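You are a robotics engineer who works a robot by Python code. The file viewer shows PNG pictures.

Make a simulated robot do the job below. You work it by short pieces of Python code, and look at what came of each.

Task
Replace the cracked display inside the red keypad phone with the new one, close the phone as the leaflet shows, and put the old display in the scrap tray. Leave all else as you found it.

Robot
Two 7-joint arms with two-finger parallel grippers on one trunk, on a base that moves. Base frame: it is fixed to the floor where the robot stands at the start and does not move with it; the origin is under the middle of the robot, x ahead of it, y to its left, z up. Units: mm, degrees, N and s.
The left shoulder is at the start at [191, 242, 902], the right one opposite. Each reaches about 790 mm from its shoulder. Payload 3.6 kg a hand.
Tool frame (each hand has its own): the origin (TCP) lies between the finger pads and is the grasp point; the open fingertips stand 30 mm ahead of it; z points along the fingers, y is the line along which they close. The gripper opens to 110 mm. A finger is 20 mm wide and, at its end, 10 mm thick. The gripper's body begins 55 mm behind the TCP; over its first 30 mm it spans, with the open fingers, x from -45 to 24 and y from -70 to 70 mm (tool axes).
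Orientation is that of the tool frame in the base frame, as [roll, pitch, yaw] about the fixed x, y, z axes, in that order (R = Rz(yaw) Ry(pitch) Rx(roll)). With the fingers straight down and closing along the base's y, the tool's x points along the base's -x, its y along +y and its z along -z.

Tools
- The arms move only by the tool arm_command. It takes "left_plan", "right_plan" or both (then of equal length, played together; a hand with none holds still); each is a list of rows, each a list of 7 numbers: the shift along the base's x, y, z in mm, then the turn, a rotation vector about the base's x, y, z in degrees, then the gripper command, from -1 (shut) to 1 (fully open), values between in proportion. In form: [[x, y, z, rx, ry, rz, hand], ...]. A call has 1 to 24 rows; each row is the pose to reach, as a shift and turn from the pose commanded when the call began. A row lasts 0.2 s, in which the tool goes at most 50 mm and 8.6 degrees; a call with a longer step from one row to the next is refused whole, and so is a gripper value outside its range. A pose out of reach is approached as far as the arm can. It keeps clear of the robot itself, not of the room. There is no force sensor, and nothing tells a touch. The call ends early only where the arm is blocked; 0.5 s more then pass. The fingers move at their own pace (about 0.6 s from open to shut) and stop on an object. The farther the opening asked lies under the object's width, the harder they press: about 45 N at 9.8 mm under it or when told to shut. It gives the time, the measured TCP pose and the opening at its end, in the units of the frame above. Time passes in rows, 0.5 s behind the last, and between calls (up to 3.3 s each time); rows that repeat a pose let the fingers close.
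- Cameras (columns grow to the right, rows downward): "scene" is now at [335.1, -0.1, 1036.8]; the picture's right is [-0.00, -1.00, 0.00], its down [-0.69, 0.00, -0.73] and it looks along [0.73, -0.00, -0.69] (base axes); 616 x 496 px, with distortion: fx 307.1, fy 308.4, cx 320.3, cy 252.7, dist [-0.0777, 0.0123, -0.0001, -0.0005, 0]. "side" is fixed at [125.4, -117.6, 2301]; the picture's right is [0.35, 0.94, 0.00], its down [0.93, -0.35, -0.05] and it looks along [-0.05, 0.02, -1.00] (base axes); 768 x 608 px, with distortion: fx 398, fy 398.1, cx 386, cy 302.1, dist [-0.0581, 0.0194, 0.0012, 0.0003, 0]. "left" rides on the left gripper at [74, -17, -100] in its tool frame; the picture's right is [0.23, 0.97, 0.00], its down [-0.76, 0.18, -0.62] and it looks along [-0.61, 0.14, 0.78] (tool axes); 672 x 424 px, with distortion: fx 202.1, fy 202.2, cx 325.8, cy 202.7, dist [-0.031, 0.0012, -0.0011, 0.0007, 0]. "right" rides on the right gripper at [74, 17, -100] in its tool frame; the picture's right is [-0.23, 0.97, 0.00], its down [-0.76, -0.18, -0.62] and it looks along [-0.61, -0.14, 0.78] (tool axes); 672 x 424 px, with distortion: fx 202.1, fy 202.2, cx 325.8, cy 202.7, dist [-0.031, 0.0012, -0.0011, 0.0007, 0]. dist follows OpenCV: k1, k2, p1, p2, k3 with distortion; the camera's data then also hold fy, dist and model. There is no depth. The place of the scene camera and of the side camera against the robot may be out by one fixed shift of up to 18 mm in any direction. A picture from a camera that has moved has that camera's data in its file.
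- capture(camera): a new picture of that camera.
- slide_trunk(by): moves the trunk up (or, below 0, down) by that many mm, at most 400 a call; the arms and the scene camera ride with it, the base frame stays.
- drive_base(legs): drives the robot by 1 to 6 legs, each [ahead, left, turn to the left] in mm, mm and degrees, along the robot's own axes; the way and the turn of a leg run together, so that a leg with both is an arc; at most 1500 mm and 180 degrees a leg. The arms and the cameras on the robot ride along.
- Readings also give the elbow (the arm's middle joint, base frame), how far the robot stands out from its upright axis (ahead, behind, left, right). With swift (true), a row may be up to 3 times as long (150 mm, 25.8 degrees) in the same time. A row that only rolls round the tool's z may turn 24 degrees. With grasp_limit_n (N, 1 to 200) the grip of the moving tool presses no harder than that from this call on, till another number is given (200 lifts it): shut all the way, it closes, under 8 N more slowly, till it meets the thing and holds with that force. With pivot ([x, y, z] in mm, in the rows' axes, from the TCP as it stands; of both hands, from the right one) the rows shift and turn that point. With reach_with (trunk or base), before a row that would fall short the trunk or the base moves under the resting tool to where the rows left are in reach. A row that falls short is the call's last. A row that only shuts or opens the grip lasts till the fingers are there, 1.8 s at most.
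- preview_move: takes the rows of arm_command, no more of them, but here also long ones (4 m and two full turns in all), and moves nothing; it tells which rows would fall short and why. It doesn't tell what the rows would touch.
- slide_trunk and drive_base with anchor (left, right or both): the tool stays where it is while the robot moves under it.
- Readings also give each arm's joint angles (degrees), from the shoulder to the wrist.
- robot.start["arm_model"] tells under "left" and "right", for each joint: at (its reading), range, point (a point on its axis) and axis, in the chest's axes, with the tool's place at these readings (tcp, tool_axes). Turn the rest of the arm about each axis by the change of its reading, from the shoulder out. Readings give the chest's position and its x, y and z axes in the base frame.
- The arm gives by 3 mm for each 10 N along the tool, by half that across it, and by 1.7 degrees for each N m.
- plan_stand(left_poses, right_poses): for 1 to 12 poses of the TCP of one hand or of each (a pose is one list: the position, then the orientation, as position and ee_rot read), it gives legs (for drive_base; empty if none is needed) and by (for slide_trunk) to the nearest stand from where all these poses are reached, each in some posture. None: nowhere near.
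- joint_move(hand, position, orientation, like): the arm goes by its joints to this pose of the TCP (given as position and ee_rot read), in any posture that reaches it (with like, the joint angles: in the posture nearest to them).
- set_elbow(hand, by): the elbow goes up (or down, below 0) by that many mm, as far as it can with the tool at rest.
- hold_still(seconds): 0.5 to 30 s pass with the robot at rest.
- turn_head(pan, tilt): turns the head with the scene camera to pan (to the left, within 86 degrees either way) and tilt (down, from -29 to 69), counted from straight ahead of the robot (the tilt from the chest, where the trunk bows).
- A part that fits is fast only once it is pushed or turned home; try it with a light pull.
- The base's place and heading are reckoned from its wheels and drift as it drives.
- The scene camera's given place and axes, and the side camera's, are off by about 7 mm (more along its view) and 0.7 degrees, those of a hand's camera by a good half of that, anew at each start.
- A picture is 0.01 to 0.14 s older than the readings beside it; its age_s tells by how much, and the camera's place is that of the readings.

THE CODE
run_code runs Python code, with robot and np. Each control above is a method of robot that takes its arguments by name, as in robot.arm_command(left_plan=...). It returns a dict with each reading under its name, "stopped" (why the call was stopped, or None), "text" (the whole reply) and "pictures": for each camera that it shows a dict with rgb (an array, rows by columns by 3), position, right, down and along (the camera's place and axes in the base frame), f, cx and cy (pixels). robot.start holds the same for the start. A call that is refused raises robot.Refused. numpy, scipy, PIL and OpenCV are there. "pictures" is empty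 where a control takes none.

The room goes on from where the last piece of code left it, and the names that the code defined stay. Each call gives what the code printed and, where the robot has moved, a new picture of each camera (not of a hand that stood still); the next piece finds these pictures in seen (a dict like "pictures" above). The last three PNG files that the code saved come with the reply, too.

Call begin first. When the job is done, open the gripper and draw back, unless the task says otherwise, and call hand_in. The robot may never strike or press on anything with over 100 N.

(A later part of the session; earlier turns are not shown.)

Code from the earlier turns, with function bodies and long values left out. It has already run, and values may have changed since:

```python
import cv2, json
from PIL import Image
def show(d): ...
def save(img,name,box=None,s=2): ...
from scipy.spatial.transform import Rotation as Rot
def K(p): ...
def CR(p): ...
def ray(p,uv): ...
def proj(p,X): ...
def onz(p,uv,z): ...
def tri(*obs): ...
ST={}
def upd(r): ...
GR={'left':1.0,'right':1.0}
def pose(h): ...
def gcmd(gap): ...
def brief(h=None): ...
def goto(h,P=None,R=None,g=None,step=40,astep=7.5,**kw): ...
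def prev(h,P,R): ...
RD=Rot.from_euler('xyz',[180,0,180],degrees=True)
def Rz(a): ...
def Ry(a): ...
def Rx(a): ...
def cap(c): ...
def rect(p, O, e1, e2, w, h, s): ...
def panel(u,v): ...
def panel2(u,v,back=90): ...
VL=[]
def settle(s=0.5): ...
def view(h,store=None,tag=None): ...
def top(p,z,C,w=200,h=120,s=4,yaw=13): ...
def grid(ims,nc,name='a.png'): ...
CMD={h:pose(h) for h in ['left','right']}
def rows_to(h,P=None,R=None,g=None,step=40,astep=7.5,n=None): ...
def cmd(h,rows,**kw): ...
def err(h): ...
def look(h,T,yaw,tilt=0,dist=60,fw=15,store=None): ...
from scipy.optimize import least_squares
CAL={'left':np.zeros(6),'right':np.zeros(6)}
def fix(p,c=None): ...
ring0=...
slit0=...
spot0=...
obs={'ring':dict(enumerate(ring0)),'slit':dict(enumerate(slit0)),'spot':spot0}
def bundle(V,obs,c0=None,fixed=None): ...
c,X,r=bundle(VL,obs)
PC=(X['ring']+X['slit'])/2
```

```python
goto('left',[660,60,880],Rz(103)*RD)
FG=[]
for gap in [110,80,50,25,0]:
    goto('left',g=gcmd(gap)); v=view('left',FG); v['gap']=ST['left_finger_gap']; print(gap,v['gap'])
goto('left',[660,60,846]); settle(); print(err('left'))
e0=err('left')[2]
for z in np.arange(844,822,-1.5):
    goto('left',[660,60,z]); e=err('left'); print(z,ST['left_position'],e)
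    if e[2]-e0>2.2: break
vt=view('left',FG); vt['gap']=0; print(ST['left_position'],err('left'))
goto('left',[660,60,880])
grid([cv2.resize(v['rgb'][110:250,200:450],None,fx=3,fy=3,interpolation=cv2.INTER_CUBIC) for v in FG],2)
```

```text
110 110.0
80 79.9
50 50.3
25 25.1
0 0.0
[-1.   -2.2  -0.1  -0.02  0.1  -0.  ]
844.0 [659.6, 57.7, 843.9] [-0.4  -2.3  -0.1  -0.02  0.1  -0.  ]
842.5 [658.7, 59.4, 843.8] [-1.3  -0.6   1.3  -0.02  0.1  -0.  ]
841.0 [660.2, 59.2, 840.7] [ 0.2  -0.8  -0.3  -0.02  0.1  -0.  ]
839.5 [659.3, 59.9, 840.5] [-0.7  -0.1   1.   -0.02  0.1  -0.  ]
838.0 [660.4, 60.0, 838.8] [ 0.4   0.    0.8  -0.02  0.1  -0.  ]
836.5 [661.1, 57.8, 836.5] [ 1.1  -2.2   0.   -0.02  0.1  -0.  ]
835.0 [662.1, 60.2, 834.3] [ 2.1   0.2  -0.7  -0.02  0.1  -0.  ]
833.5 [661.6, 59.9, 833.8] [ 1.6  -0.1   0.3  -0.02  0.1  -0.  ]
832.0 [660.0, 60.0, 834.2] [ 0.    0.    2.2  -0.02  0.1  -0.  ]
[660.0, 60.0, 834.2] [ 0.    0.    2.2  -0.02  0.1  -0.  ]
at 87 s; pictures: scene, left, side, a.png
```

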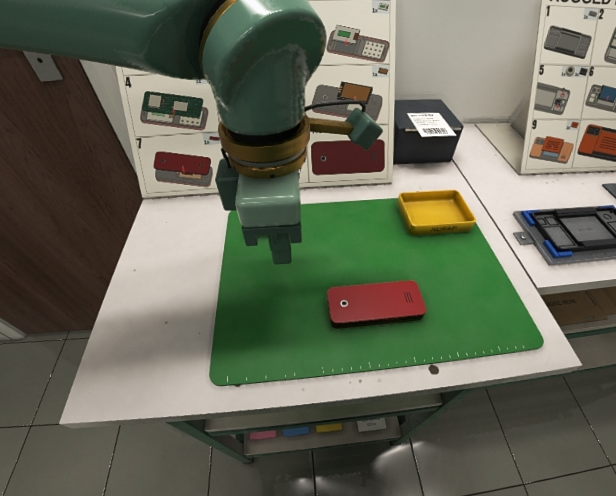

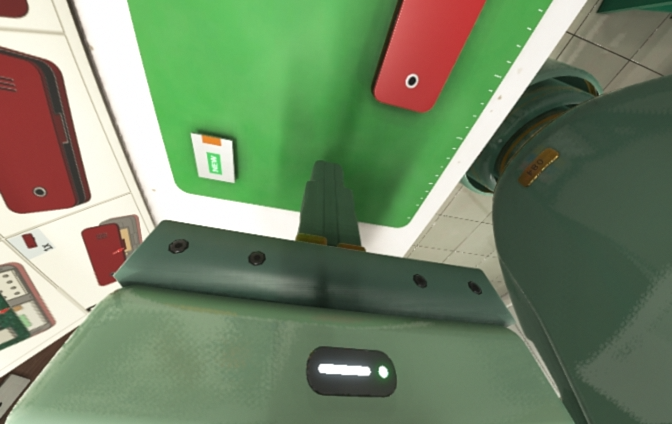

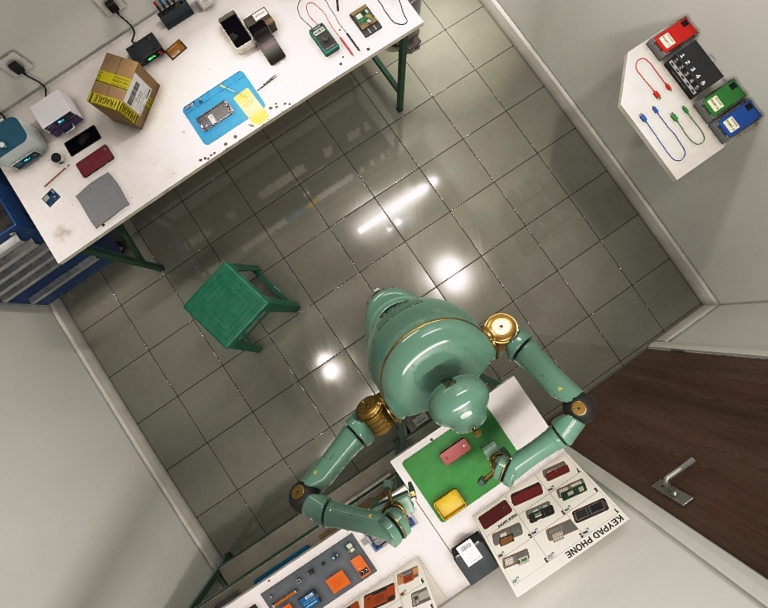

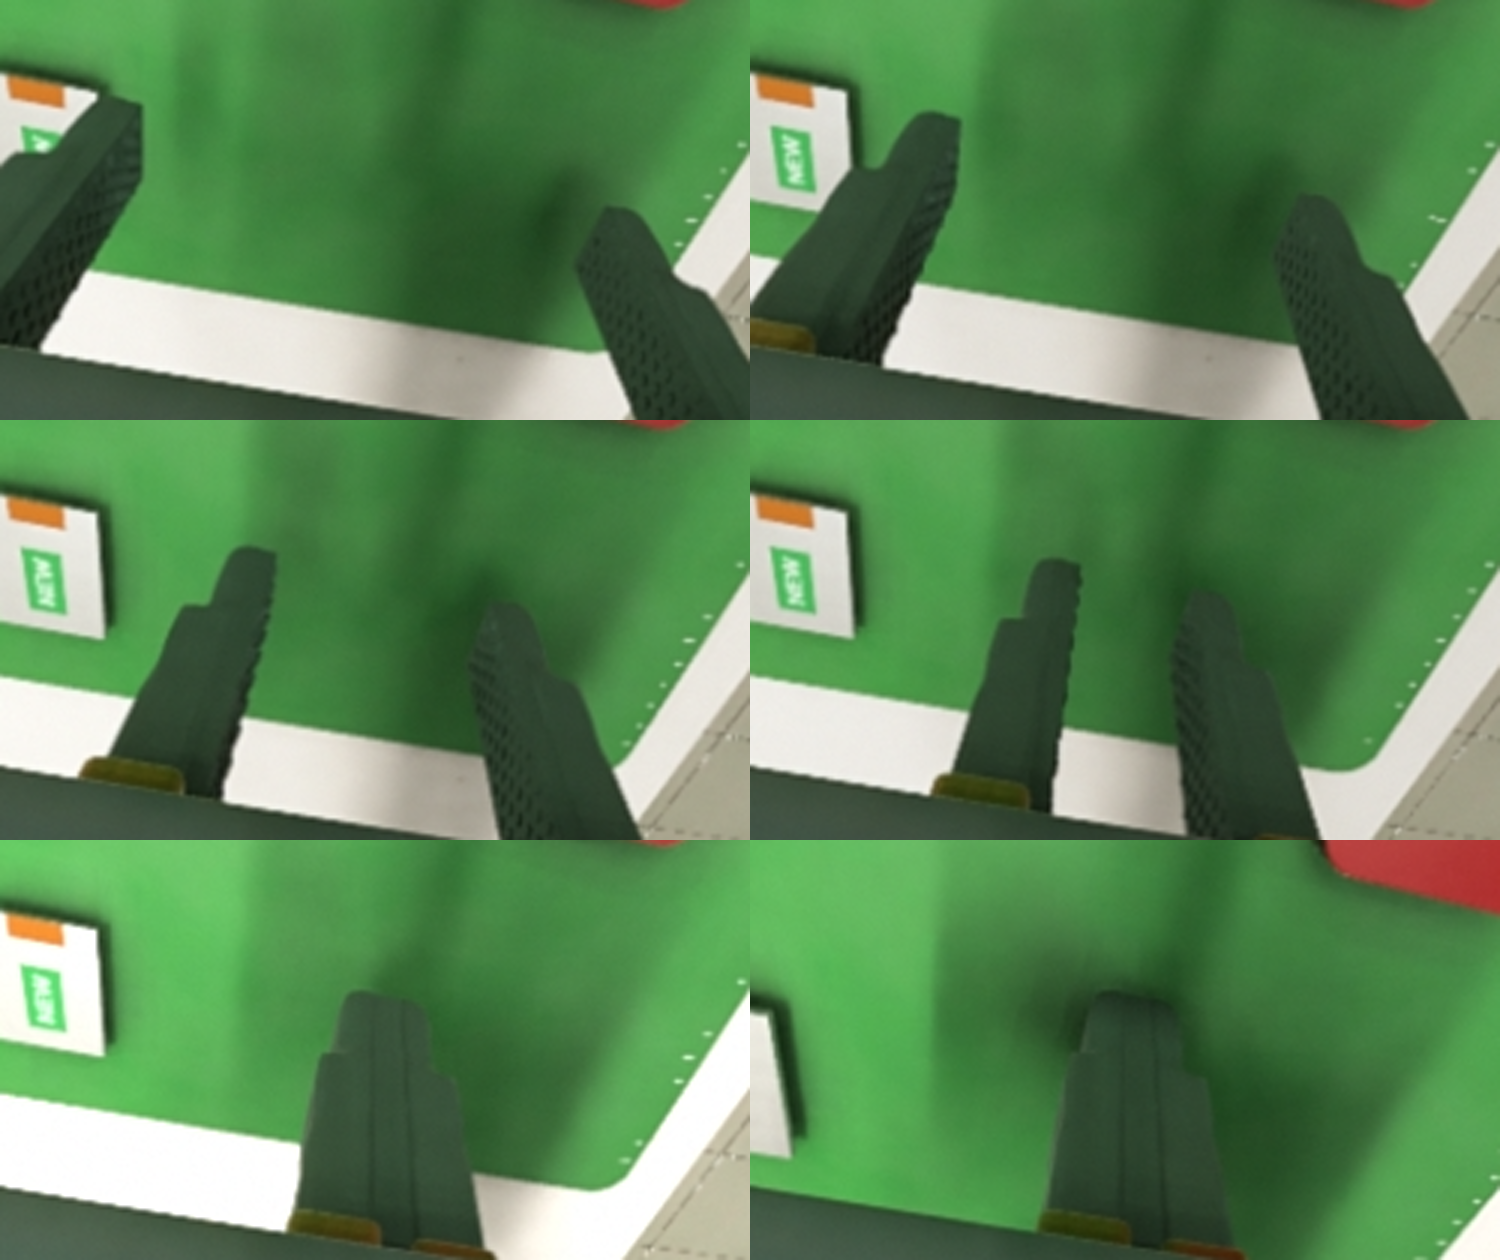

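```python
MOUNT={}
v=VL[3]; P,R=v['tcp']; print('mount',R.inv().apply(v['position']-P),[R.inv().apply(v['position']-v['tcp'][0]) if 0 else v['tcp'][1].inv().apply(v['position']-v['tcp'][0]) for v in VL[:6]])
def view(h,store=None,tag=None,wait=0.5):
    if wait: settle(wait)
    p=dict(cap(h)); p['tcp']=pose(h); p['tag']=tag; p['h']=h; p['cmd']=CMD[h]; p['J']=ST[h+'_joint angles']; p['gap']=ST[h+'_finger_gap']
    if store is not None: store.append(p)
    return p
TT=[]
base=np.array([650,10,870.])
for d in [(0,0,0),(1,0,0),(2,0,0),(2,1,0),(2,2,0),(2,2,-1),(2,2,-2),(0,0,0),(40,30,60),(0,0,0),(-30,-30,40),(0,0,0),(0,0,0.3),(0.3,0,0.3)]:
    goto('left',base+d); view('left',TT,d)
def gray(p): return cv2.cvtColor(p['rgb'],cv2.COLOR_RGB2GRAY)
g0=gray(TT[0]); mask=np.zeros_like(g0); mask[10:200,20:650]=255; mask[140:,280:380]=0
pts=cv2.goodFeaturesToTrack(g0,150,0.02,6,mask=mask)[:,0]
p0=fix(TT[0]); XX=np.array([onz(p0,uv,802) for uv in pts])
Rm=Rz(13).inv().apply(XX-[706,-35,0])
ok=(abs(Rm[:,0])<165)&(abs(Rm[:,1])<230); pts=pts[ok]; XX=XX[ok]
for i,uv in enumerate(pts):
    x=onz(p0,uv,817); q=Rz(15).inv().apply(x-PC)
    if abs(q[0])<28 and abs(q[1])<61: XX[i]=x
print(len(pts))
for v in TT[1:]:
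    if max(np.abs(v['tag']))>5: continue
    q,st,_=cv2.calcOpticalFlowPyrLK(g0,gray(v),pts.astype('f4'),None,winSize=(11,11))
    def f(x):
        pp=dict(p0); pp['position']=p0['position']+x; return (proj(pp,XX)-q).ravel()
    s=least_squares(f,np.zeros(3),loss='soft_l1',f_scale=0.2)
    print(v['tag'],'vis',s.x,'read',v['tcp'][0]-base,'cam',v['position']-TT[0]['position'],round(np.median(abs(s.fun)),2))
im=TT[0]['rgb'].copy()
for uv in pts: cv2.circle(im,tuple(int(a) for a in uv),2,(0,0,255))
save(im,'a.png')
```

```text
mount [ 72.41 -17.29 -99.81] [array([  73.3 ,  -17.46, -101.13]), array([  73.2 ,  -17.64, -100.68]), array([  74.93,  -17.05, -100.23]), array([ 72.41, -17.29, -99.81]), array([ 73.07, -16.74, -99.16]), array([  72.66,  -18.6 , -100.47])]
43
(1, 0, 0) vis [ 0.8  -0.13 -0.91] read [ 0.9 -1.9  0.5] cam [ 0.7 -0.4 -1.4] 0.12
(2, 0, 0) vis [ 1.15  0.13 -0.57] read [ 0.9 -1.9  0.6] cam [ 0.7 -0.3 -1.4] 0.26
(2, 1, 0) vis [ 1.31  0.92 -0.35] read [1.9 0.4 0.9] cam [ 2.5  0.4 -1.7] 0.15
(2, 2, 0) vis [ 0.95  0.8  -0.88] read [1.6 0.3 2. ] cam [ 0.7  0.5 -1.4] 0.06
(2, 2, -1) vis [ 1.36  1.76 -2.58] read [ 2.1  0.8 -1.3] cam [ 2.4  0.9 -3.3] 0.15
(2, 2, -2) vis [ 1.28  1.43 -4.02] read [ 0.9  1.  -1.6] cam [ 3.   1.4 -5.4] 0.31
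(0, 0, 0) vis [-0.98  1.04 -1.24] read [-0.2 -1.1  2. ] cam [ 0.9  0.7 -2.5] 0.07
(0, 0, 0) vis [-0.95 -0.43  2.82] read [ 0.2 -1.3  5. ] cam [-0.8  0.5  1.2] 0.17
(0, 0, 0) vis [-2.7  -1.47 -0.74] read [-1.8 -1.8  0.4] cam [-2.1 -1.6 -1.4] 0.09
(0, 0, 0.3) vis [-2.23 -1.62 -0.38] read [-2.4 -2.6  1.2] cam [-0.6 -1.5 -1.4] 0.25
(0.3, 0, 0.3) vis [-0.83 -0.43 -0.25] read [ 0.3 -1.9  2.4] cam [ 0.1 -0.9  0.1] 0.13
at 103 s; pictures: scene, left, side, a.png
```

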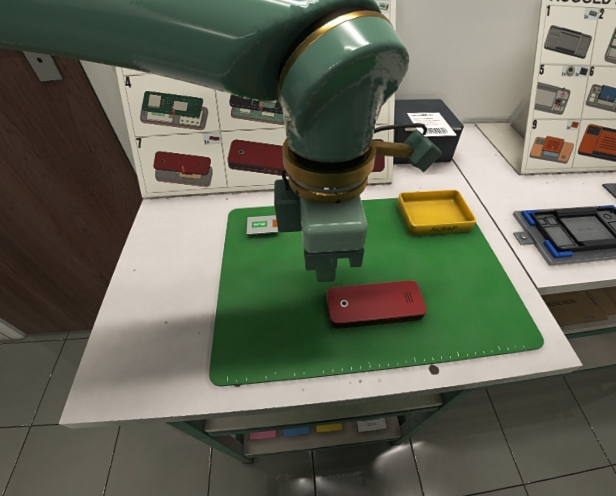

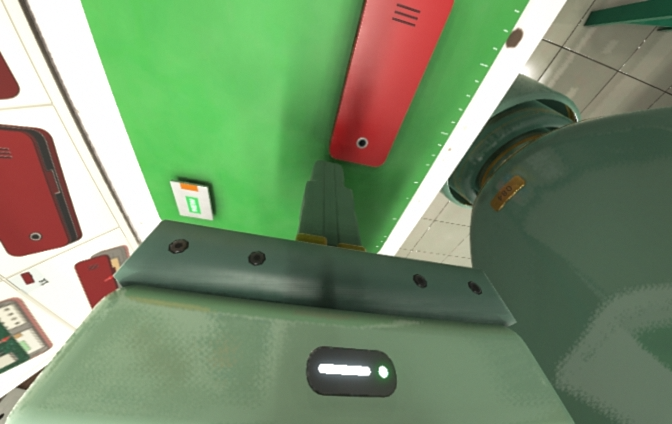

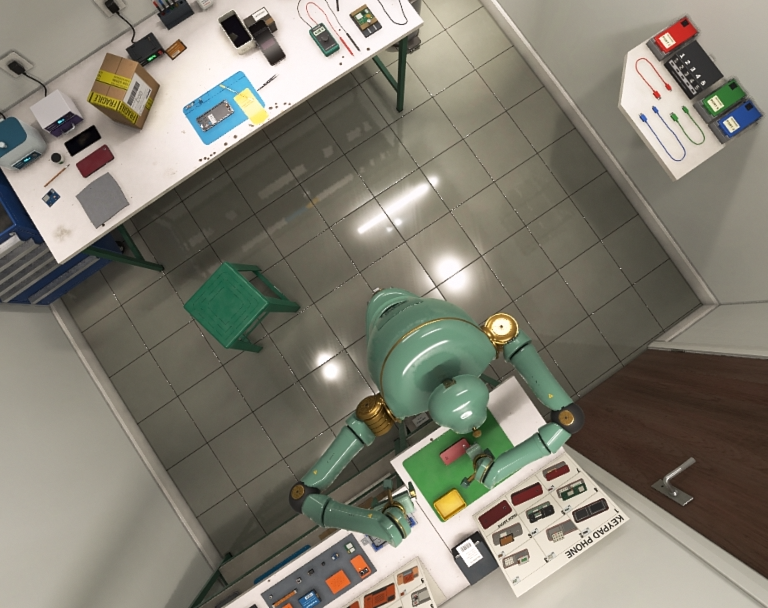

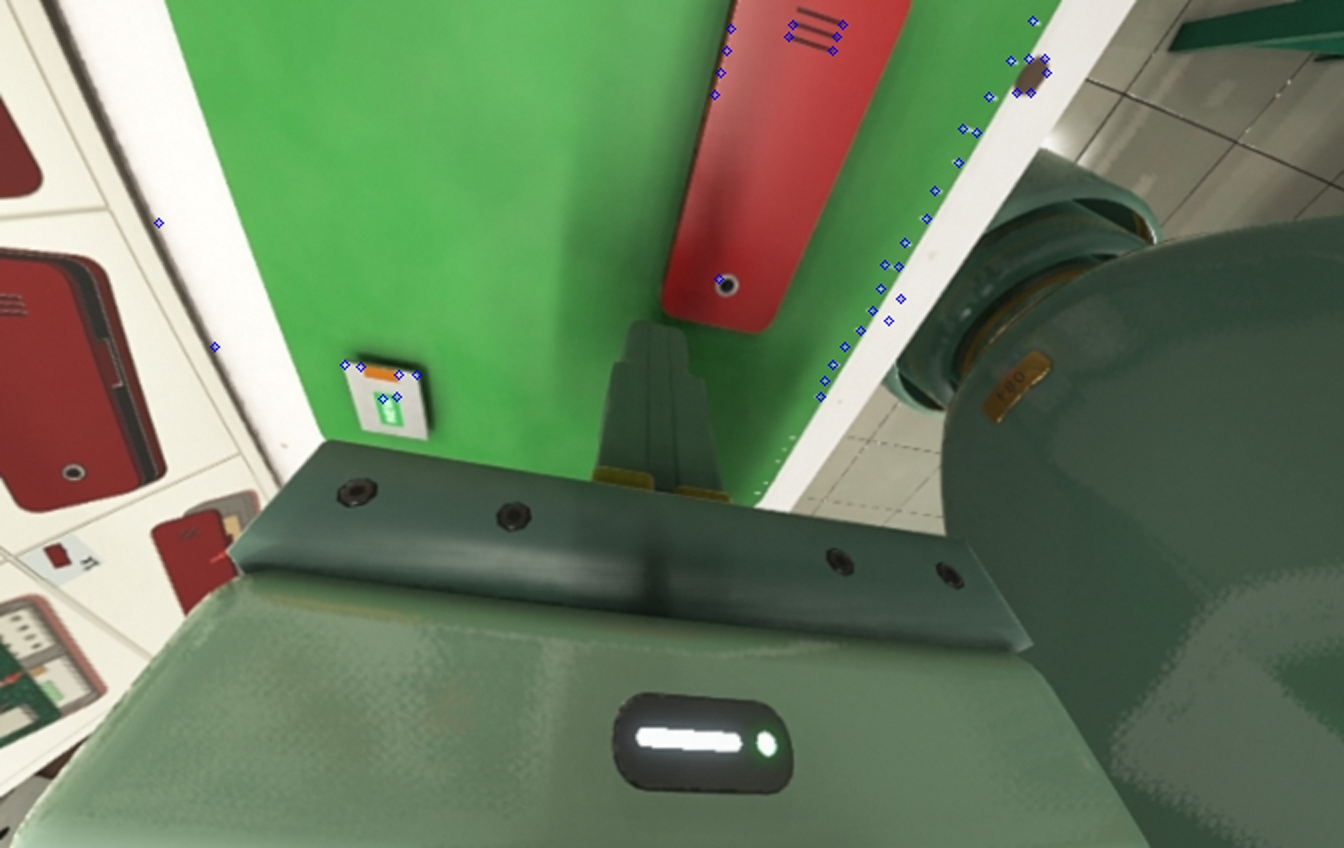

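```python
ims=[top(fix(VL[i]),801.5,[700,-35],460,360,2,yaw=13) for i in [9,10,11,14]]
grid(ims,2)
```

```text
at 103 s; pictures: a.png
```

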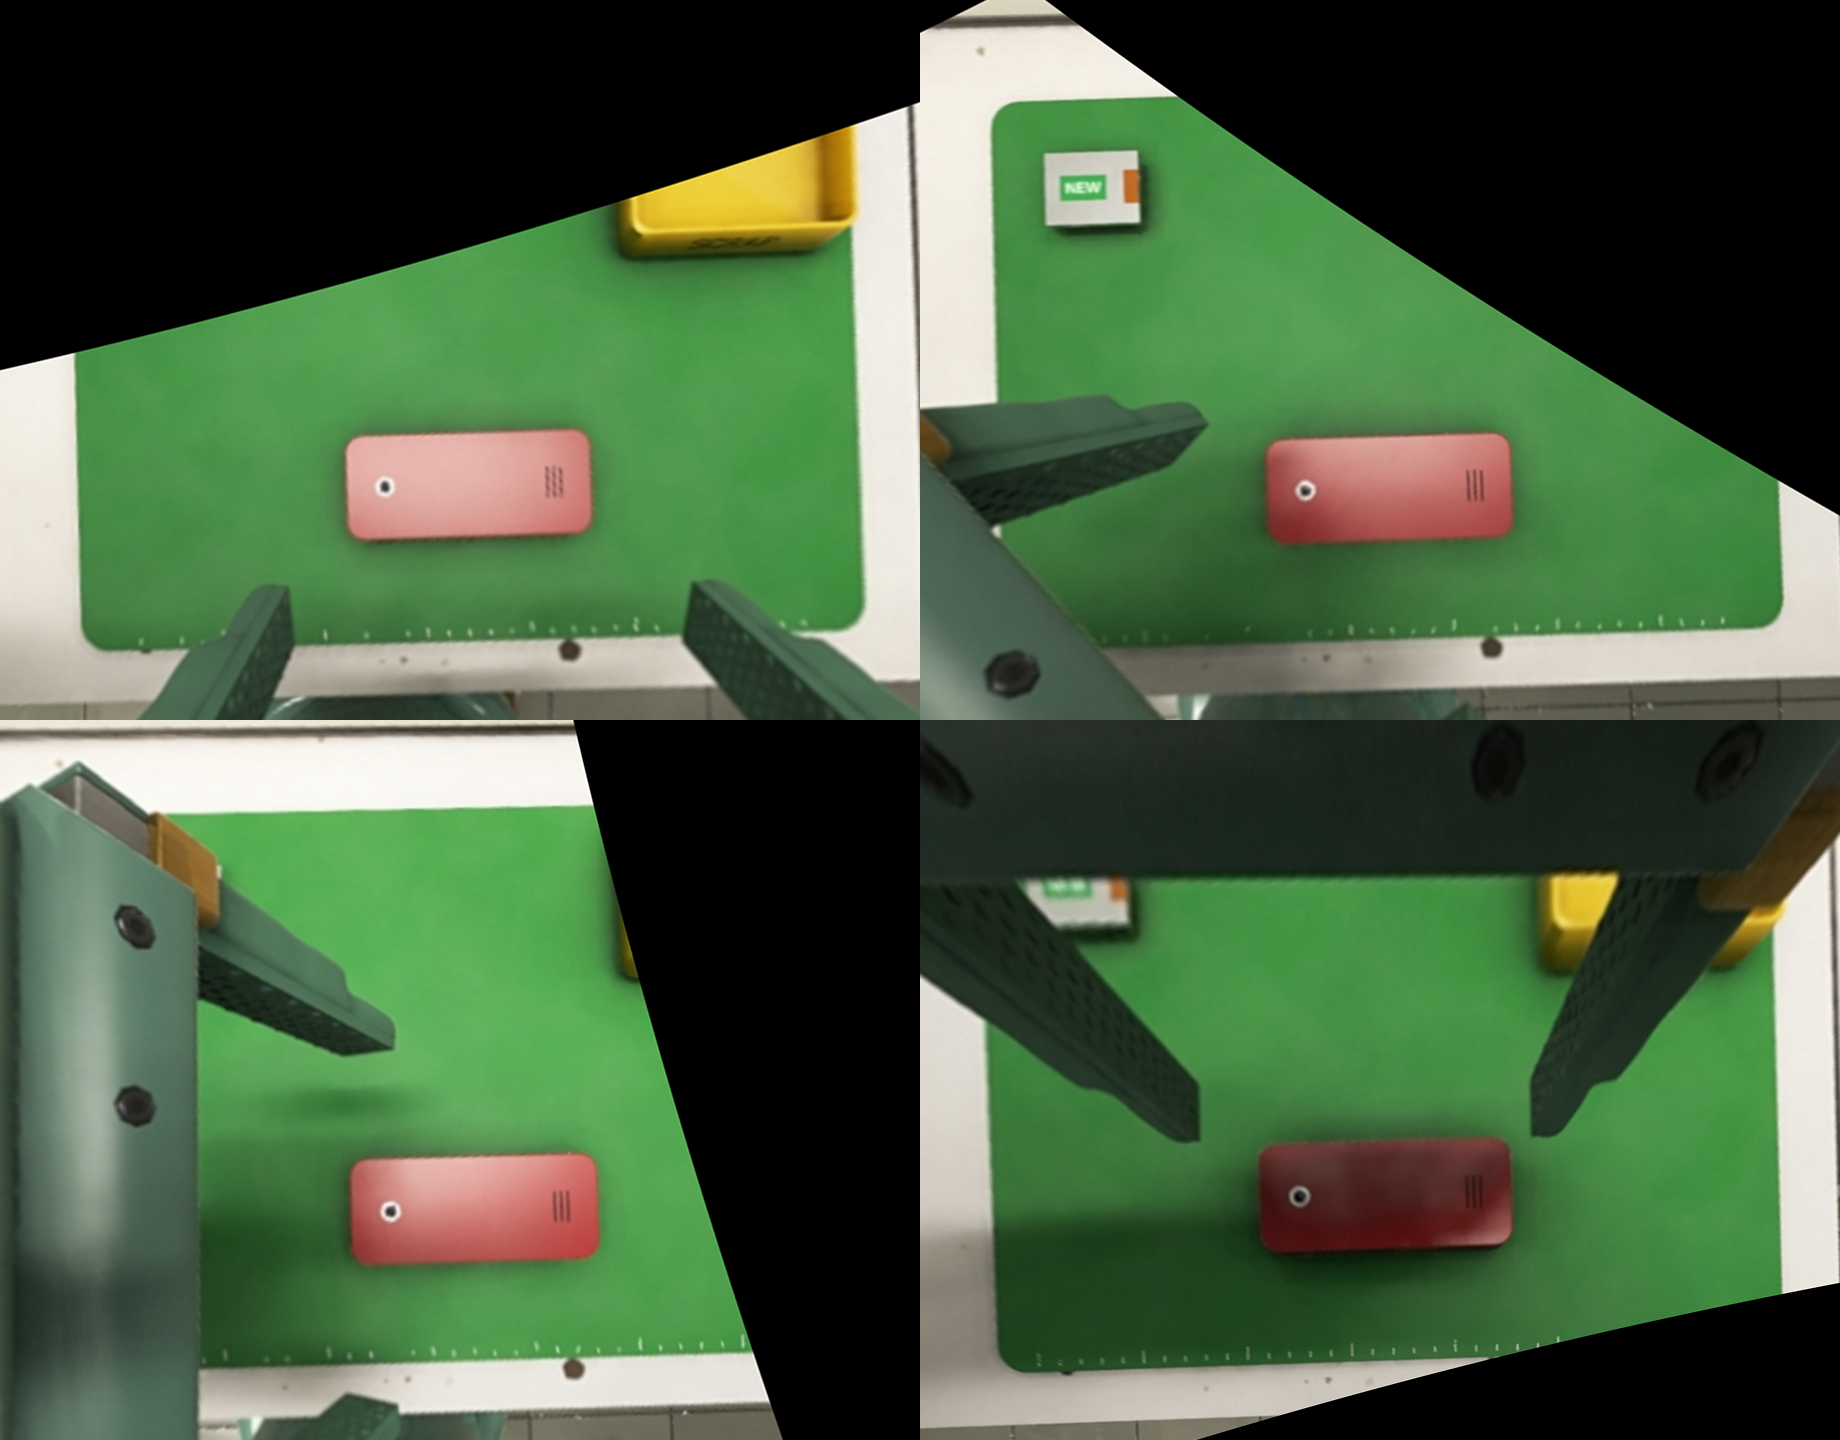

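```python
from scipy.ndimage import map_coordinates, gaussian_filter1d, gaussian_filter
ALL=VL+FG+TT
mp=np.mean([v['tcp'][1].inv().apply(v['position']-v['tcp'][0]) for v in ALL],0)
mR=Rot.from_matrix([v['tcp'][1].inv().as_matrix()@CR(v) for v in ALL]); print(mp,np.std((mR*mR.mean().inv()).as_rotvec(degrees=True),0)); mR=mR.mean()
NOM={'left':(mp,mR)}
def fproj(v,cp,Rc,X):
    c=(np.atleast_2d(X)-cp)@Rc; x=c[:,0]/c[:,2];y=c[:,1]/c[:,2];r2=x*x+y*y
    k1,k2,p1,p2,k3=v['dist']; f=1+k1*r2+k2*r2*r2
    uv=np.c_[v['f']*(x*f+2*p1*x*y+p2*(r2+2*x*x))+v['cx'],v['fy']*(y*f+p1*(r2+2*y*y)+2*p2*x*y)+v['cy']]
    uv[(c[:,2]<=0)|(r2>6)]=-999
    return uv
def prior(v):
    mp,mR=NOM[v['h']]; R2=Rot.from_matrix(CR(v))*mR.inv(); R=Rot.concatenate([v['tcp'][1],R2]).mean()
    return (v['tcp'][0]+v['position']-R2.apply(mp))/2,R
def camof(h,P,R,c=None):
    c=CAL[h] if c is None else c; mp,mR=NOM[h]
    Rc=R*mR; return P+R.apply(mp)+Rc.apply(c[:3]),(Rc*Rot.from_rotvec(c[3:],degrees=True)).as_matrix()
def mk(v,P,R,c=None):
    q=dict(v); q['position'],Rc=camof(v['h'],P,R,c); q['right'],q['down'],q['along']=Rc.T; q['T']=(P,R); return q
c0=np.array([700,-35,0])+Rz(13).apply([-2.5,-3,0])
MAT=np.array([c0[0],c0[1],801.5,14.6,137.5,194.5, 0,10.4,4.5])  # cx cy z yaw a b tick0 spacing inset
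def m2w(X,M=None):
    M=MAT if M is None else M; a=np.radians(M[3]); Rm=np.array([[np.cos(a),-np.sin(a),0],[np.sin(a),np.cos(a),0],[0,0,1]])
    return np.array(X,float)@Rm.T+M[:3]
def w2m(X,M=None):
    M=MAT if M is None else M; return Rz(-M[3]).apply(np.array(X,float)-M[:3])
# edge samples: (edge id, coordinate along)
ES=[(0,s) for s in np.arange(-175,176,6.)]+[(1,s) for s in np.arange(-175,176,6.)]+[(2,s) for s in np.arange(-120,121,6.)]+[(3,s) for s in np.arange(-120,121,6.)]
ES=np.array(ES)
def epts(E,M,off=0,ds=0):
    e=E[:,0];s=E[:,1]+ds
    x=np.where(e==0,-M[4]-off,np.where(e==1,M[4]+off,s)); y=np.where(e==2,M[5]+off,np.where(e==3,-M[5]-off,s))
    return m2w(np.c_[x,y,0*x],M)
def samp(img,uv): return np.stack([map_coordinates(img[...,k],[uv[...,1],uv[...,0]],order=1,mode='nearest') for k in range(3)],-1)
def inimg(uv,m=8): return (uv[:,0]>m)&(uv[:,0]<672-m)&(uv[:,1]>m)&(uv[:,1]<300)
def meas_edges(q,W=6):
    img=q['rgb'].astype(float); cp,Rc=q['position'],CR(q)
    u=fproj(q,cp,Rc,epts(ES,MAT)); t=fproj(q,cp,Rc,epts(ES,MAT,ds=1))-u; o=fproj(q,cp,Rc,epts(ES,MAT,off=1))-u
    ok=inimg(u); n=np.c_[t[:,1],-t[:,0]]; n/=np.linalg.norm(n,axis=1)[:,None]+1e-9; n*=np.sign((n*o).sum(1))[:,None]
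    ts=np.arange(-W,W+.01,.25); out=[]
    for i in np.where(ok)[0]:
        pr=samp(img,u[i]+ts[:,None]*n[i]); w=(pr[:,0]+pr[:,2])/2
        g=np.gradient(gaussian_filter1d(w,2)); k=np.argmax(g)
        if k<9 or k>len(ts)-10: continue
        a=pr[k-9];b=pr[k+9]
        if not(a[1]>1.3*a[0] and a[1]>1.45*a[2] and b.min()>0.8*b.max() and b.min()>90): continue
        lo,hi=w[k-9],w[k+9]; f=(w[k-9:k+10]-lo)/(hi-lo); pos=ts[k+9]-np.trapezoid(f,dx=.25)
        out.append(np.r_[ES[i],u[i]+pos*n[i],n[i]])
    return np.array(out).reshape(-1,6)
def tpts(k,M,ds=0,dx=0): return m2w(np.c_[0*k-M[4]+M[8]+dx,M[6]+k*M[7]+ds,0*k],M)
def meas_ticks(q):
    img=q['rgb'].astype(float); cp,Rc=q['position'],CR(q); out=[]
    ds,dx=np.meshgrid(np.arange(-4,4.01,.25),np.arange(-1.,1.1,.5))
    for k in range(-18,19):
        uv=fproj(q,cp,Rc,tpts(np.full(ds.size,k*1.),MAT,ds.ravel(),dx.ravel()))
        if not inimg(uv,3).all(): continue
        pr=samp(img,uv).reshape(*ds.shape,3).mean(0); bg=np.median(pr,0)
        if not(bg[1]>1.25*bg[0] and bg[1]>1.35*bg[2]): continue
        w=pr[:,0]+pr[:,2]; w=w-np.median(w); j=np.argmax(w)
        if w[j]<25 or j<5 or j>len(w)-6: continue
        ww=np.clip(w-0.3*w[j],0,None); ww[abs(np.arange(len(w))-j)>8]=0; s=(ww@ds[0])/ww.sum()
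        kk=np.array([k*1.]); u=fproj(q,cp,Rc,tpts(kk,MAT,s))[0]; t=fproj(q,cp,Rc,tpts(kk,MAT,s,1))[0]-u; n=np.array([t[1],-t[0]]);n/=np.linalg.norm(n)
        out.append(np.r_[k,s,u,n])
    return np.array(out).reshape(-1,6)
q=mk(VL[14],*prior(VL[14])); t=meas_ticks(q); print(t[:,:2].T); print(len(meas_edges(q)))
q=mk(VL[11],*prior(VL[11])); t=meas_ticks(q); print(t[:,:2].T); print(len(meas_edges(q)))
```

```text
[  73.3   -17.46 -100.02] [0.08 0.07 0.07]
[[-5.   -4.   -3.   -2.   -1.    0.    1.    2.    3.    4.    5.    6.    7.    8.    9.   10.   11.   12.   13.   14.   15.   17.  ]
 [ 0.3   0.33  0.28  0.12  0.22  0.07  0.15  0.06  0.13  0.06  0.18  0.11  0.19  0.15  0.23  0.44  0.29  0.36  0.44  0.55  0.71  0.82]]
90
[[-12.   -11.   -10.    -9.    -8.    -7.    -6.    -5.    -4.    -3.    -2.    -1.     0.     1.     2.     3.     5.     6.     7.     9.    10.
   12.  ]
 [  0.94   1.05   1.06   0.81   0.4    0.72   0.68   0.28   0.18   0.01   0.18   0.4   -0.18   0.07  -0.31  -0.57  -0.28   0.17  -0.27   0.01  -0.1
   -0.38]]
78
at 103 s; pictures: none, as the robot has not moved
```

```python
from scipy.sparse import lil_matrix
def apply_d(PR,d): return PR[0]+d[:3],Rot.from_rotvec(d[3:],degrees=True)*PR[1]
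def vres(v,cp,Rc,E,T,M):
    r=[]
    if len(E): r.append(((fproj(v,cp,Rc,epts(E[:,:2],M))-E[:,2:4])*E[:,4:6]).sum(1)/0.45)
    if len(T): r.append(((fproj(v,cp,Rc,tpts(T[:,0],M))-T[:,2:4])*T[:,4:6]).sum(1)/0.35)
    return np.concatenate(r) if r else np.zeros(0)
SP=np.array([.5,.5,.5,.08,.08,.08])
def ringpx(q,X,dark=False,r0=4.6):
    # centre of a blob/ring near X (world) on its horizontal plane -> pixel
    s=5;im=top(q,X[2],X,20,20,s,yaw=0).astype(float)
    yy,xx=np.mgrid[-30:31,-30:31]/s; rr=np.hypot(xx,yy)
    g=im[...,1]+im[...,2]
    t=(-(rr<5)*1.) if dark else ((rr<r0)*1.-1.3*(rr<2.6))
    m=cv2.matchTemplate(g.astype('f4'),gaussian_filter(t,2).astype('f4'),cv2.TM_CCOEFF_NORMED); j,i=np.unravel_index(m.argmax(),m.shape)
    if not(0<i<m.shape[1]-1 and 0<j<m.shape[0]-1) or m.max()<0.6: return None
    di=(m[j,i-1]-m[j,i+1])/(2*(m[j,i-1]-2*m[j,i]+m[j,i+1])); dj=(m[j-1,i]-m[j+1,i])/(2*(m[j-1,i]-2*m[j,i]+m[j+1,i]))
    u=(i+di+30.5)/s-10; w=(j+dj+30.5)/s-10
    return proj(q,X+[-w,-u,0])[0]
def BA(V,h,pts,fixmat=False,its=2):
    global MAT
    PR=[prior(v) for v in V]; D=np.zeros((len(V),6)); names=list(pts); Xp=np.array([pts[n] for n in names])
    for it in range(its):
        Q=[mk(v,*apply_d(pr,d)) for v,pr,d in zip(V,PR,D)]
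        EE=[meas_edges(q) for q in Q]; TK=[meas_ticks(q) for q in Q]
        PP=[[(k,ringpx(q,Xp[k],dark=(n=='spot'))) for k,n in enumerate(names) if inimg(fproj(q,q['position'],CR(q),Xp[k])).all()] for q in Q]
        PP=[[a for a in l if a[1] is not None] for l in PP]
        ng=6+9+Xp.size; M0=MAT.copy()
        def one(i,g,d):
            cp,Rc=camof(h,*apply_d(PR[i],d),g[:6]); M=g[6:15]; X=g[15:].reshape(-1,3)
            r=[vres(V[i],cp,Rc,EE[i],TK[i],M)]+[(fproj(V[i],cp,Rc,X[k])[0]-uv)/0.2 for k,uv in PP[i]]
            return np.r_[np.concatenate(r),d/SP]
        def f(x): return np.concatenate([one(i,x[:ng],x[ng+6*i:ng+6*i+6]) for i in range(len(V))]+[x[:3]/5,x[3:6]/1,(x[6:15]-M0)*(300 if fixmat else np.r_[[.01]*8,10])])
        x0=np.r_[CAL[h],MAT,Xp.ravel(),D.ravel()]
        ns=[len(one(i,x0[:ng],D[i])) for i in range(len(V))]; Sp=lil_matrix((sum(ns)+15,len(x0)),dtype=int); Sp[:,:ng]=1;o=0
        for i,n in enumerate(ns): Sp[o:o+n,ng+6*i:ng+6*i+6]=1;o+=n
        x=x0
        from scipy.optimize._numdiff import approx_derivative
        for k in range(6):
            r=f(x); J=approx_derivative(f,x,method='2-point',abs_step=1e-4,sparsity=Sp).toarray(); w=1/np.sqrt(1+(r/2)**2)
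            x=x-np.linalg.lstsq(J*w[:,None],r*w,rcond=None)[0]
        cov=np.linalg.inv((J*w[:,None]).T@(J*w[:,None]))
        CAL[h]=x[:6];MAT=x[6:15];Xp=x[15:ng].reshape(-1,3);D=x[ng:].reshape(-1,6); r=f(x)
        print('cal',CAL[h],'+-',np.sqrt(np.diag(cov))[:6],'\nmat',MAT,'+-',np.sqrt(np.diag(cov))[6:15],'\n',Xp,'medres',np.median(abs(r)),'D',D.std(0))
    return dict(zip(names,Xp)),D
import time; t0=time.time()
XP,D=BA(VL+[FG[0],FG[5],TT[0],TT[8],TT[10],TT[6]],'left',{'ring':X['ring'],'spot':X['spot']},its=3); print(time.time()-t0)
```

```text
Traceback (most recent call last):
  File "code18", line 48, in <module>
    XP,D=BA(VL+[FG[0],FG[5],TT[0],TT[8],TT[10],TT[6]],'left',{'ring':X['ring'],'spot':X['spot']},its=3); print(time.time()-t0)
         ~~^^^^^^^^^^^^^^^^^^^^^^^^^^^^^^^^^^^^^^^^^^^^^^^^^^^^^^^^^^^^^^^^^^^^^^^^^^^^^^^^^^^^^^^^^^^^
  File "code18", line 27, in BA
    PP=[[(k,ringpx(q,Xp[k],dark=(n=='spot'))) for k,n in enumerate(names) if inimg(fproj(q,q['position'],CR(q),Xp[k])).all()] for q in Q]
            ~~~~~~^^^^^^^^^^^^^^^^^^^^^^^^^^
  File "code18", line 15, in ringpx
    t=(-(rr<5)*1.) if dark else ((rr<r0)*1.-1.3*(rr<2.6))
       ^^^^^^^
TypeError: The numpy boolean negative, the `-` operator, is not supported, use the `~` operator or the logical_not function instead.
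at 103 s; pictures: none, as the robot has not moved
```

```python
def ringpx(q,X,dark=False,r0=4.6):
    s=5;im=top(q,X[2],X,20,20,s,yaw=0).astype(float)
    yy,xx=np.mgrid[-30:31,-30:31]/s; rr=np.hypot(xx,yy)
    g=im[...,1]+im[...,2]
    t=((rr<5)*-1.) if dark else ((rr<r0)*1.-1.3*(rr<2.6))
    m=cv2.matchTemplate(g.astype('f4'),gaussian_filter(t,2).astype('f4'),cv2.TM_CCOEFF_NORMED); j,i=np.unravel_index(m.argmax(),m.shape)
    if not(0<i<m.shape[1]-1 and 0<j<m.shape[0]-1) or m.max()<0.6: return None
    di=(m[j,i-1]-m[j,i+1])/(2*(m[j,i-1]-2*m[j,i]+m[j,i+1])); dj=(m[j-1,i]-m[j+1,i])/(2*(m[j-1,i]-2*m[j,i]+m[j+1,i]))
    u=(i+di+30.5)/s-10; w=(j+dj+30.5)/s-10
    return proj(q,X+[-w,-u,0])[0]
t0=time.time()
XP,D=BA(VL+[FG[0],FG[5],TT[0],TT[8],TT[10],TT[6]],'left',{'ring':X['ring'],'spot':X['spot']},its=3); print(time.time()-t0); print(D)
```

```text
cal [ 0.46 -1.21  1.18 -0.2   0.19 -0.38] +- [0.18 0.44 0.65 0.03 0.06 0.06] 
mat [697.52 -38.71 802.53  13.94 134.65 189.5    0.01  10.     4.5 ] +- [0.22 0.17 0.54 0.08 0.4  0.56 0.07 0.03 0.1 ] 
 [[ 630.27  -16.2   817.68]
 [ 572.17 -119.81  799.66]] medres 0.16200613713715384 D [0.4  0.37 0.38 0.04 0.04 0.04]
cal [ 0.61 -1.49  1.76 -0.18  0.15 -0.37] +- [0.17 0.45 0.66 0.02 0.06 0.06] 
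mat [697.5  -38.67 802.01  13.92 134.63 189.37  -0.01  10.     4.5 ] +- [0.22 0.17 0.56 0.08 0.4  0.56 0.07 0.03 0.1 ] 
 [[ 630.24  -16.19  817.28]
 [ 572.13 -119.74  799.14]] medres 0.16472704602510072 D [0.49 0.4  0.41 0.04 0.03 0.04]
cal [ 0.61 -1.49  1.75 -0.18  0.14 -0.36] +- [0.17 0.45 0.66 0.02 0.06 0.06] 
mat [697.51 -38.66 801.99  13.91 134.64 189.4   -0.02  10.     4.5 ] +- [0.22 0.17 0.56 0.08 0.4  0.56 0.07 0.03 0.1 ] 
 [[ 630.25  -16.18  817.28]
 [ 572.12 -119.72  799.12]] medres 0.16519313668281094 D [0.49 0.4  0.41 0.04 0.03 0.04]
29.282789707183838
[[-0.05  0.41 -0.02 -0.   -0.07  0.02]
 [-0.06  0.37 -0.14  0.01  0.   -0.  ]
 [ 0.12 -0.14  0.05 -0.03 -0.06  0.07]
 [ 0.36  0.2  -0.48  0.03 -0.02 -0.05]
 [-0.21 -0.42 -0.47 -0.03  0.01  0.04]
 [ 0.31  0.64  0.02  0.05  0.04 -0.  ]
 [-0.54 -0.23 -0.1   0.02 -0.03  0.02]
 [-1.01 -0.14  0.62 -0.06 -0.03  0.01]
 [ 0.12  0.87 -0.01 -0.03  0.03 -0.08]
 [-0.01 -0.39 -0.04 -0.02 -0.03 -0.06]
 [-0.6  -0.29  0.7  -0.01  0.   -0.05]
 [-0.7   0.79 -0.12 -0.11  0.05 -0.02]
 [ 0.77  0.04 -0.05  0.11 -0.03  0.1 ]
 [ 1.19  0.3   0.11  0.02 -0.02 -0.05]
 [-0.07 -0.03 -0.37 -0.   -0.   -0.01]
 [-0.13 -0.1   0.28 -0.04 -0.04 -0.01]
 [ 0.02 -0.6  -0.79 -0.03 -0.05 -0.  ]
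 [ 0.6  -0.19 -0.73  0.02 -0.03  0.02]
 [-0.3   0.08  0.55 -0.06  0.06  0.02]
 [ 0.17 -0.19  0.58  0.02  0.02  0.  ]
 [ 0.2  -0.33  0.4   0.   -0.01  0.02]]
at 103 s; pictures: none, as the robot has not moved
```

```python
def loc(v,its=2):
    PR=prior(v); d=np.zeros(6)
    for it in range(its):
        q=mk(v,*apply_d(PR,d)); E=meas_edges(q);T=meas_ticks(q)
        f=lambda d:np.r_[vres(v,*camof(v['h'],*apply_d(PR,d)),E,T,MAT),d/SP]
        s=least_squares(f,d,loss='soft_l1',f_scale=2.,x_scale=SP); d=s.x
    q=mk(v,*apply_d(PR,d)); q['sd']=np.sqrt(np.diag(np.linalg.inv(s.jac.T@s.jac))); q['d']=d; q['n']=(len(E),len(T)); return q
for v in TT+[vt]:
    q=loc(v); print(v['tag'],q['T'][0]-(base if v is not vt else 0),(q['T'][1]*(Rz(103)*RD).inv()).as_rotvec(degrees=True),q['d'],q['sd'][:3],q['n'])
def draw(q,lines,box,s=5,col=(255,255,0)):
    im=cv2.resize(q['rgb'][box[1]:box[3],box[0]:box[2]],None,fx=s,fy=s,interpolation=cv2.INTER_CUBIC)
    for L in lines:
        uv=(proj(q,L)-box[:2]+.5)*s-.5
        cv2.polylines(im,[np.round(uv*16).astype(np.int32)],False,col,1,cv2.LINE_AA,4)
    return im
def fingers(q,gap=None):
    gap=q['gap'] if gap is None else gap; P,R=q['T']; L=[]
    for sg in(1,-1):
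        y=sg*gap/2; L.append(P+R.apply([[10,y,0],[10,y,30],[-10,y,30],[-10,y,0]])); L.append(P+R.apply([[10,y,30],[10,y+sg*10,30],[10,y+sg*10,10]]))
    return L
grid([draw(q,fingers(q),[220,130,430,230],4) for q in [mk(v,*prior(v)) for v in FG[:4]]+[mk(VL[9]|{'gap':110},*prior(VL[9])),mk(FG[4],*prior(FG[4]))]],2)
```

```text
(0, 0, 0) [ 0.58 -0.71  1.86] [-0.11  0.08  0.04] [ 0.56 -0.19 -0.71  0.01 -0.04  0.02] [0.18 0.12 0.08] (69, 20)
(1, 0, 0) [ 1.37 -0.9   1.08] [-0.07  0.05  0.02] [ 0.88  0.44  0.19  0.01 -0.09 -0.01] [0.2  0.12 0.07] (69, 21)
(2, 0, 0) [ 1.37 -0.87  1.13] [-0.07  0.05  0.03] [ 0.89  0.43  0.2   0.01 -0.09  0.  ] [0.2  0.12 0.08] (68, 20)
(2, 1, 0) [1.96 0.18 1.61] [-0.09  0.07  0.03] [-0.06 -0.01  0.74 -0.    0.01 -0.01] [0.18 0.12 0.07] (69, 21)
(2, 2, 0) [ 1.46 -0.03  1.02] [-0.08  0.06  0.04] [ 0.51 -0.22 -0.57  0.01 -0.04  0.05] [0.19 0.12 0.08] (69, 17)
(2, 2, -1) [ 1.96  0.94 -0.63] [-0.11  0.06  0.  ] [-0.16  0.37  0.45  0.03 -0.01  0.02] [0.17 0.12 0.07] (69, 23)
(2, 2, -2) [ 1.94  0.66 -1.81] [-0.08  0.04  0.01] [ 0.13 -0.35  0.41  0.   -0.03  0.01] [0.17 0.12 0.07] (69, 22)
(0, 0, 0) [-0.29  0.27  0.7 ] [-0.1   0.06  0.02] [-0.5   0.74 -0.28  0.02  0.01  0.  ] [0.18 0.12 0.07] (68, 22)
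(40, 30, 60) [39.63 27.42 64.41] [-0.04  0.02 -0.04] [-0.37  0.05  0.57 -0.05  0.04  0.01] [0.22 0.22 0.1 ] (95, 18)
(0, 0, 0) [-0.47 -1.07  4.58] [-0.08  0.02  0.05] [ 0.08 -0.44  0.18  0.   -0.03  0.02] [0.19 0.13 0.08] (69, 16)
(-30, -30, 40) [-30.68 -31.25  43.6 ] [-0.07  0.02  0.03] [ 0.17 -0.2   0.56  0.02  0.02  0.01] [0.19 0.14 0.15] (97, 15)
(0, 0, 0) [-2.09 -2.07  1.2 ] [-0.08  0.03  0.04] [-0.07 -0.12  0.49  0.04 -0.    0.01] [0.18 0.12 0.08] (69, 17)
(0, 0, 0.3) [-1.54 -2.13  1.7 ] [-0.07  0.01  0.04] [ 0.02  0.12  0.55  0.02 -0.02  0.01] [0.18 0.12 0.08] (69, 18)
(0.3, 0, 0.3) [-0.3  -1.22  1.59] [-0.08  0.1   0.05] [-0.21  0.38 -0.98 -0.   -0.03 -0.03] [0.18 0.12 0.08] (69, 17)
None [660.21  60.1  833.04] [-0.06  0.04  0.02] [-0.07 -0.57 -0.78 -0.04 -0.07  0.01] [0.17 0.12 0.05] (54, 19)
at 103 s; pictures: a.png
```

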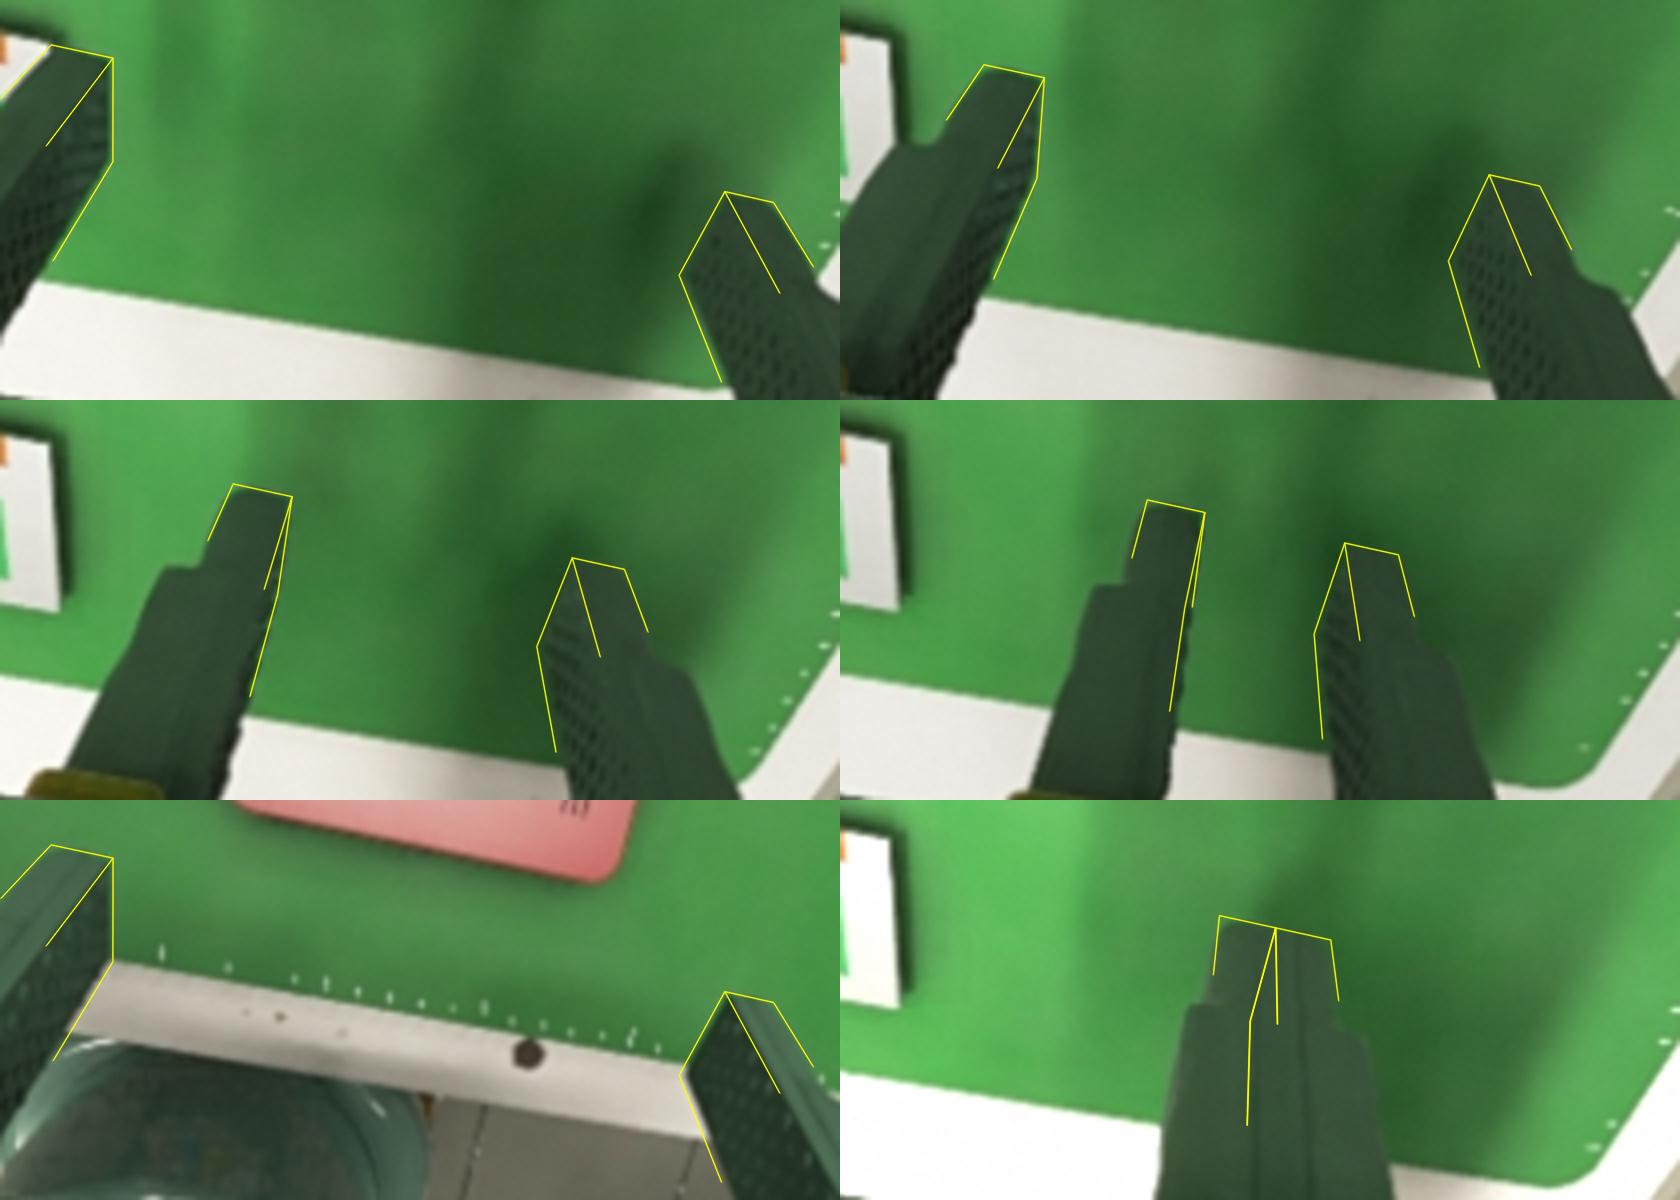

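```python
def here(h='left',store=None,wait=0.5):
    q=loc(view(h,None,None,wait))
    if store is not None: store.append(q)
    return q
def rel(h,d=(0,0,0),rv=(0,0,0),g=None,n=1,hold=0,**kw):
    g=GR[h] if g is None else g; d=np.array(d,float); rv=np.array(rv,float)
    rows=[list(d*(i+1)/n)+list(rv*(i+1)/n)+[g] for i in range(n)]; rows+=[rows[-1]]*hold
    return cmd(h,rows,**kw)
def servo(h,P,R,tol=0.35,atol=0.15,nmax=6,gain=0.85,verbose=False,first=True,**kw):
    P=np.array(P,float)
    if first: goto(h,P,R,**kw)
    for i in range(nmax+1):
        q=here(h); e=P-q['T'][0]; a=(R*q['T'][1].inv()).as_rotvec(degrees=True)
        if verbose: print('  err',e,a)
        if (abs(e)<tol).all() and (abs(a)<atol).all() or i==nmax: break
        assert abs(e).max()<8 and abs(a).max()<3
        rel(h,e*gain,a*gain)
    print('servo',i,'left over',e,a,q['n'])
    return q
Ra=Rz(103)*RD
q=servo('left',[660,60,838],Ra,verbose=True)
for k in range(10):
    rel('left',[0,0,-1]); q=here(); print(CMD['left'][0],q['T'][0])
    if k>2 and zprev2-q['T'][0][2]<0.5: break
    zprev2=zprev if k else 99; zprev=q['T'][0][2]
rel('left',[0,0,40],n=2);
```

```text
err [-0.37  1.41  0.06] [ 0.05 -0.06 -0.04]
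  err [-0.78  0.37 -0.48] [ 0.07 -0.06 -0.06]
  err [-0.32 -0.48  0.11] [ 0.05 -0.11 -0.04]
  err [ 0.8  -0.08  0.31] [ 0.05 -0.06 -0.04]
  err [ 0.13 -0.15 -1.16] [ 0.04 -0.13 -0.07]
  err [ 0.75 -0.99  0.5 ] [ 0.04 -0.11 -0.06]
  err [0.25 0.38 0.1 ] [-0.49  0.31 -0.02]
servo 6 left over [0.25 0.38 0.1 ] [-0.49  0.31 -0.02] (55, 17)
[660.17  60.07 836.44] [659.21  59.45 837.26]
[660.17  60.07 835.44] [659.73  59.44 836.64]
[660.17  60.07 834.44] [659.27  59.25 836.05]
[660.17  60.07 833.44] [659.18  60.14 834.76]
[660.17  60.07 832.44] [659.34  60.07 833.58]
[660.17  60.07 831.44] [659.53  60.02 833.09]
[660.17  60.07 830.44] [659.69  60.02 833.06]
[660.17  60.07 829.44] [659.47  59.97 833.02]
at 119 s; pictures: scene, left, side
```

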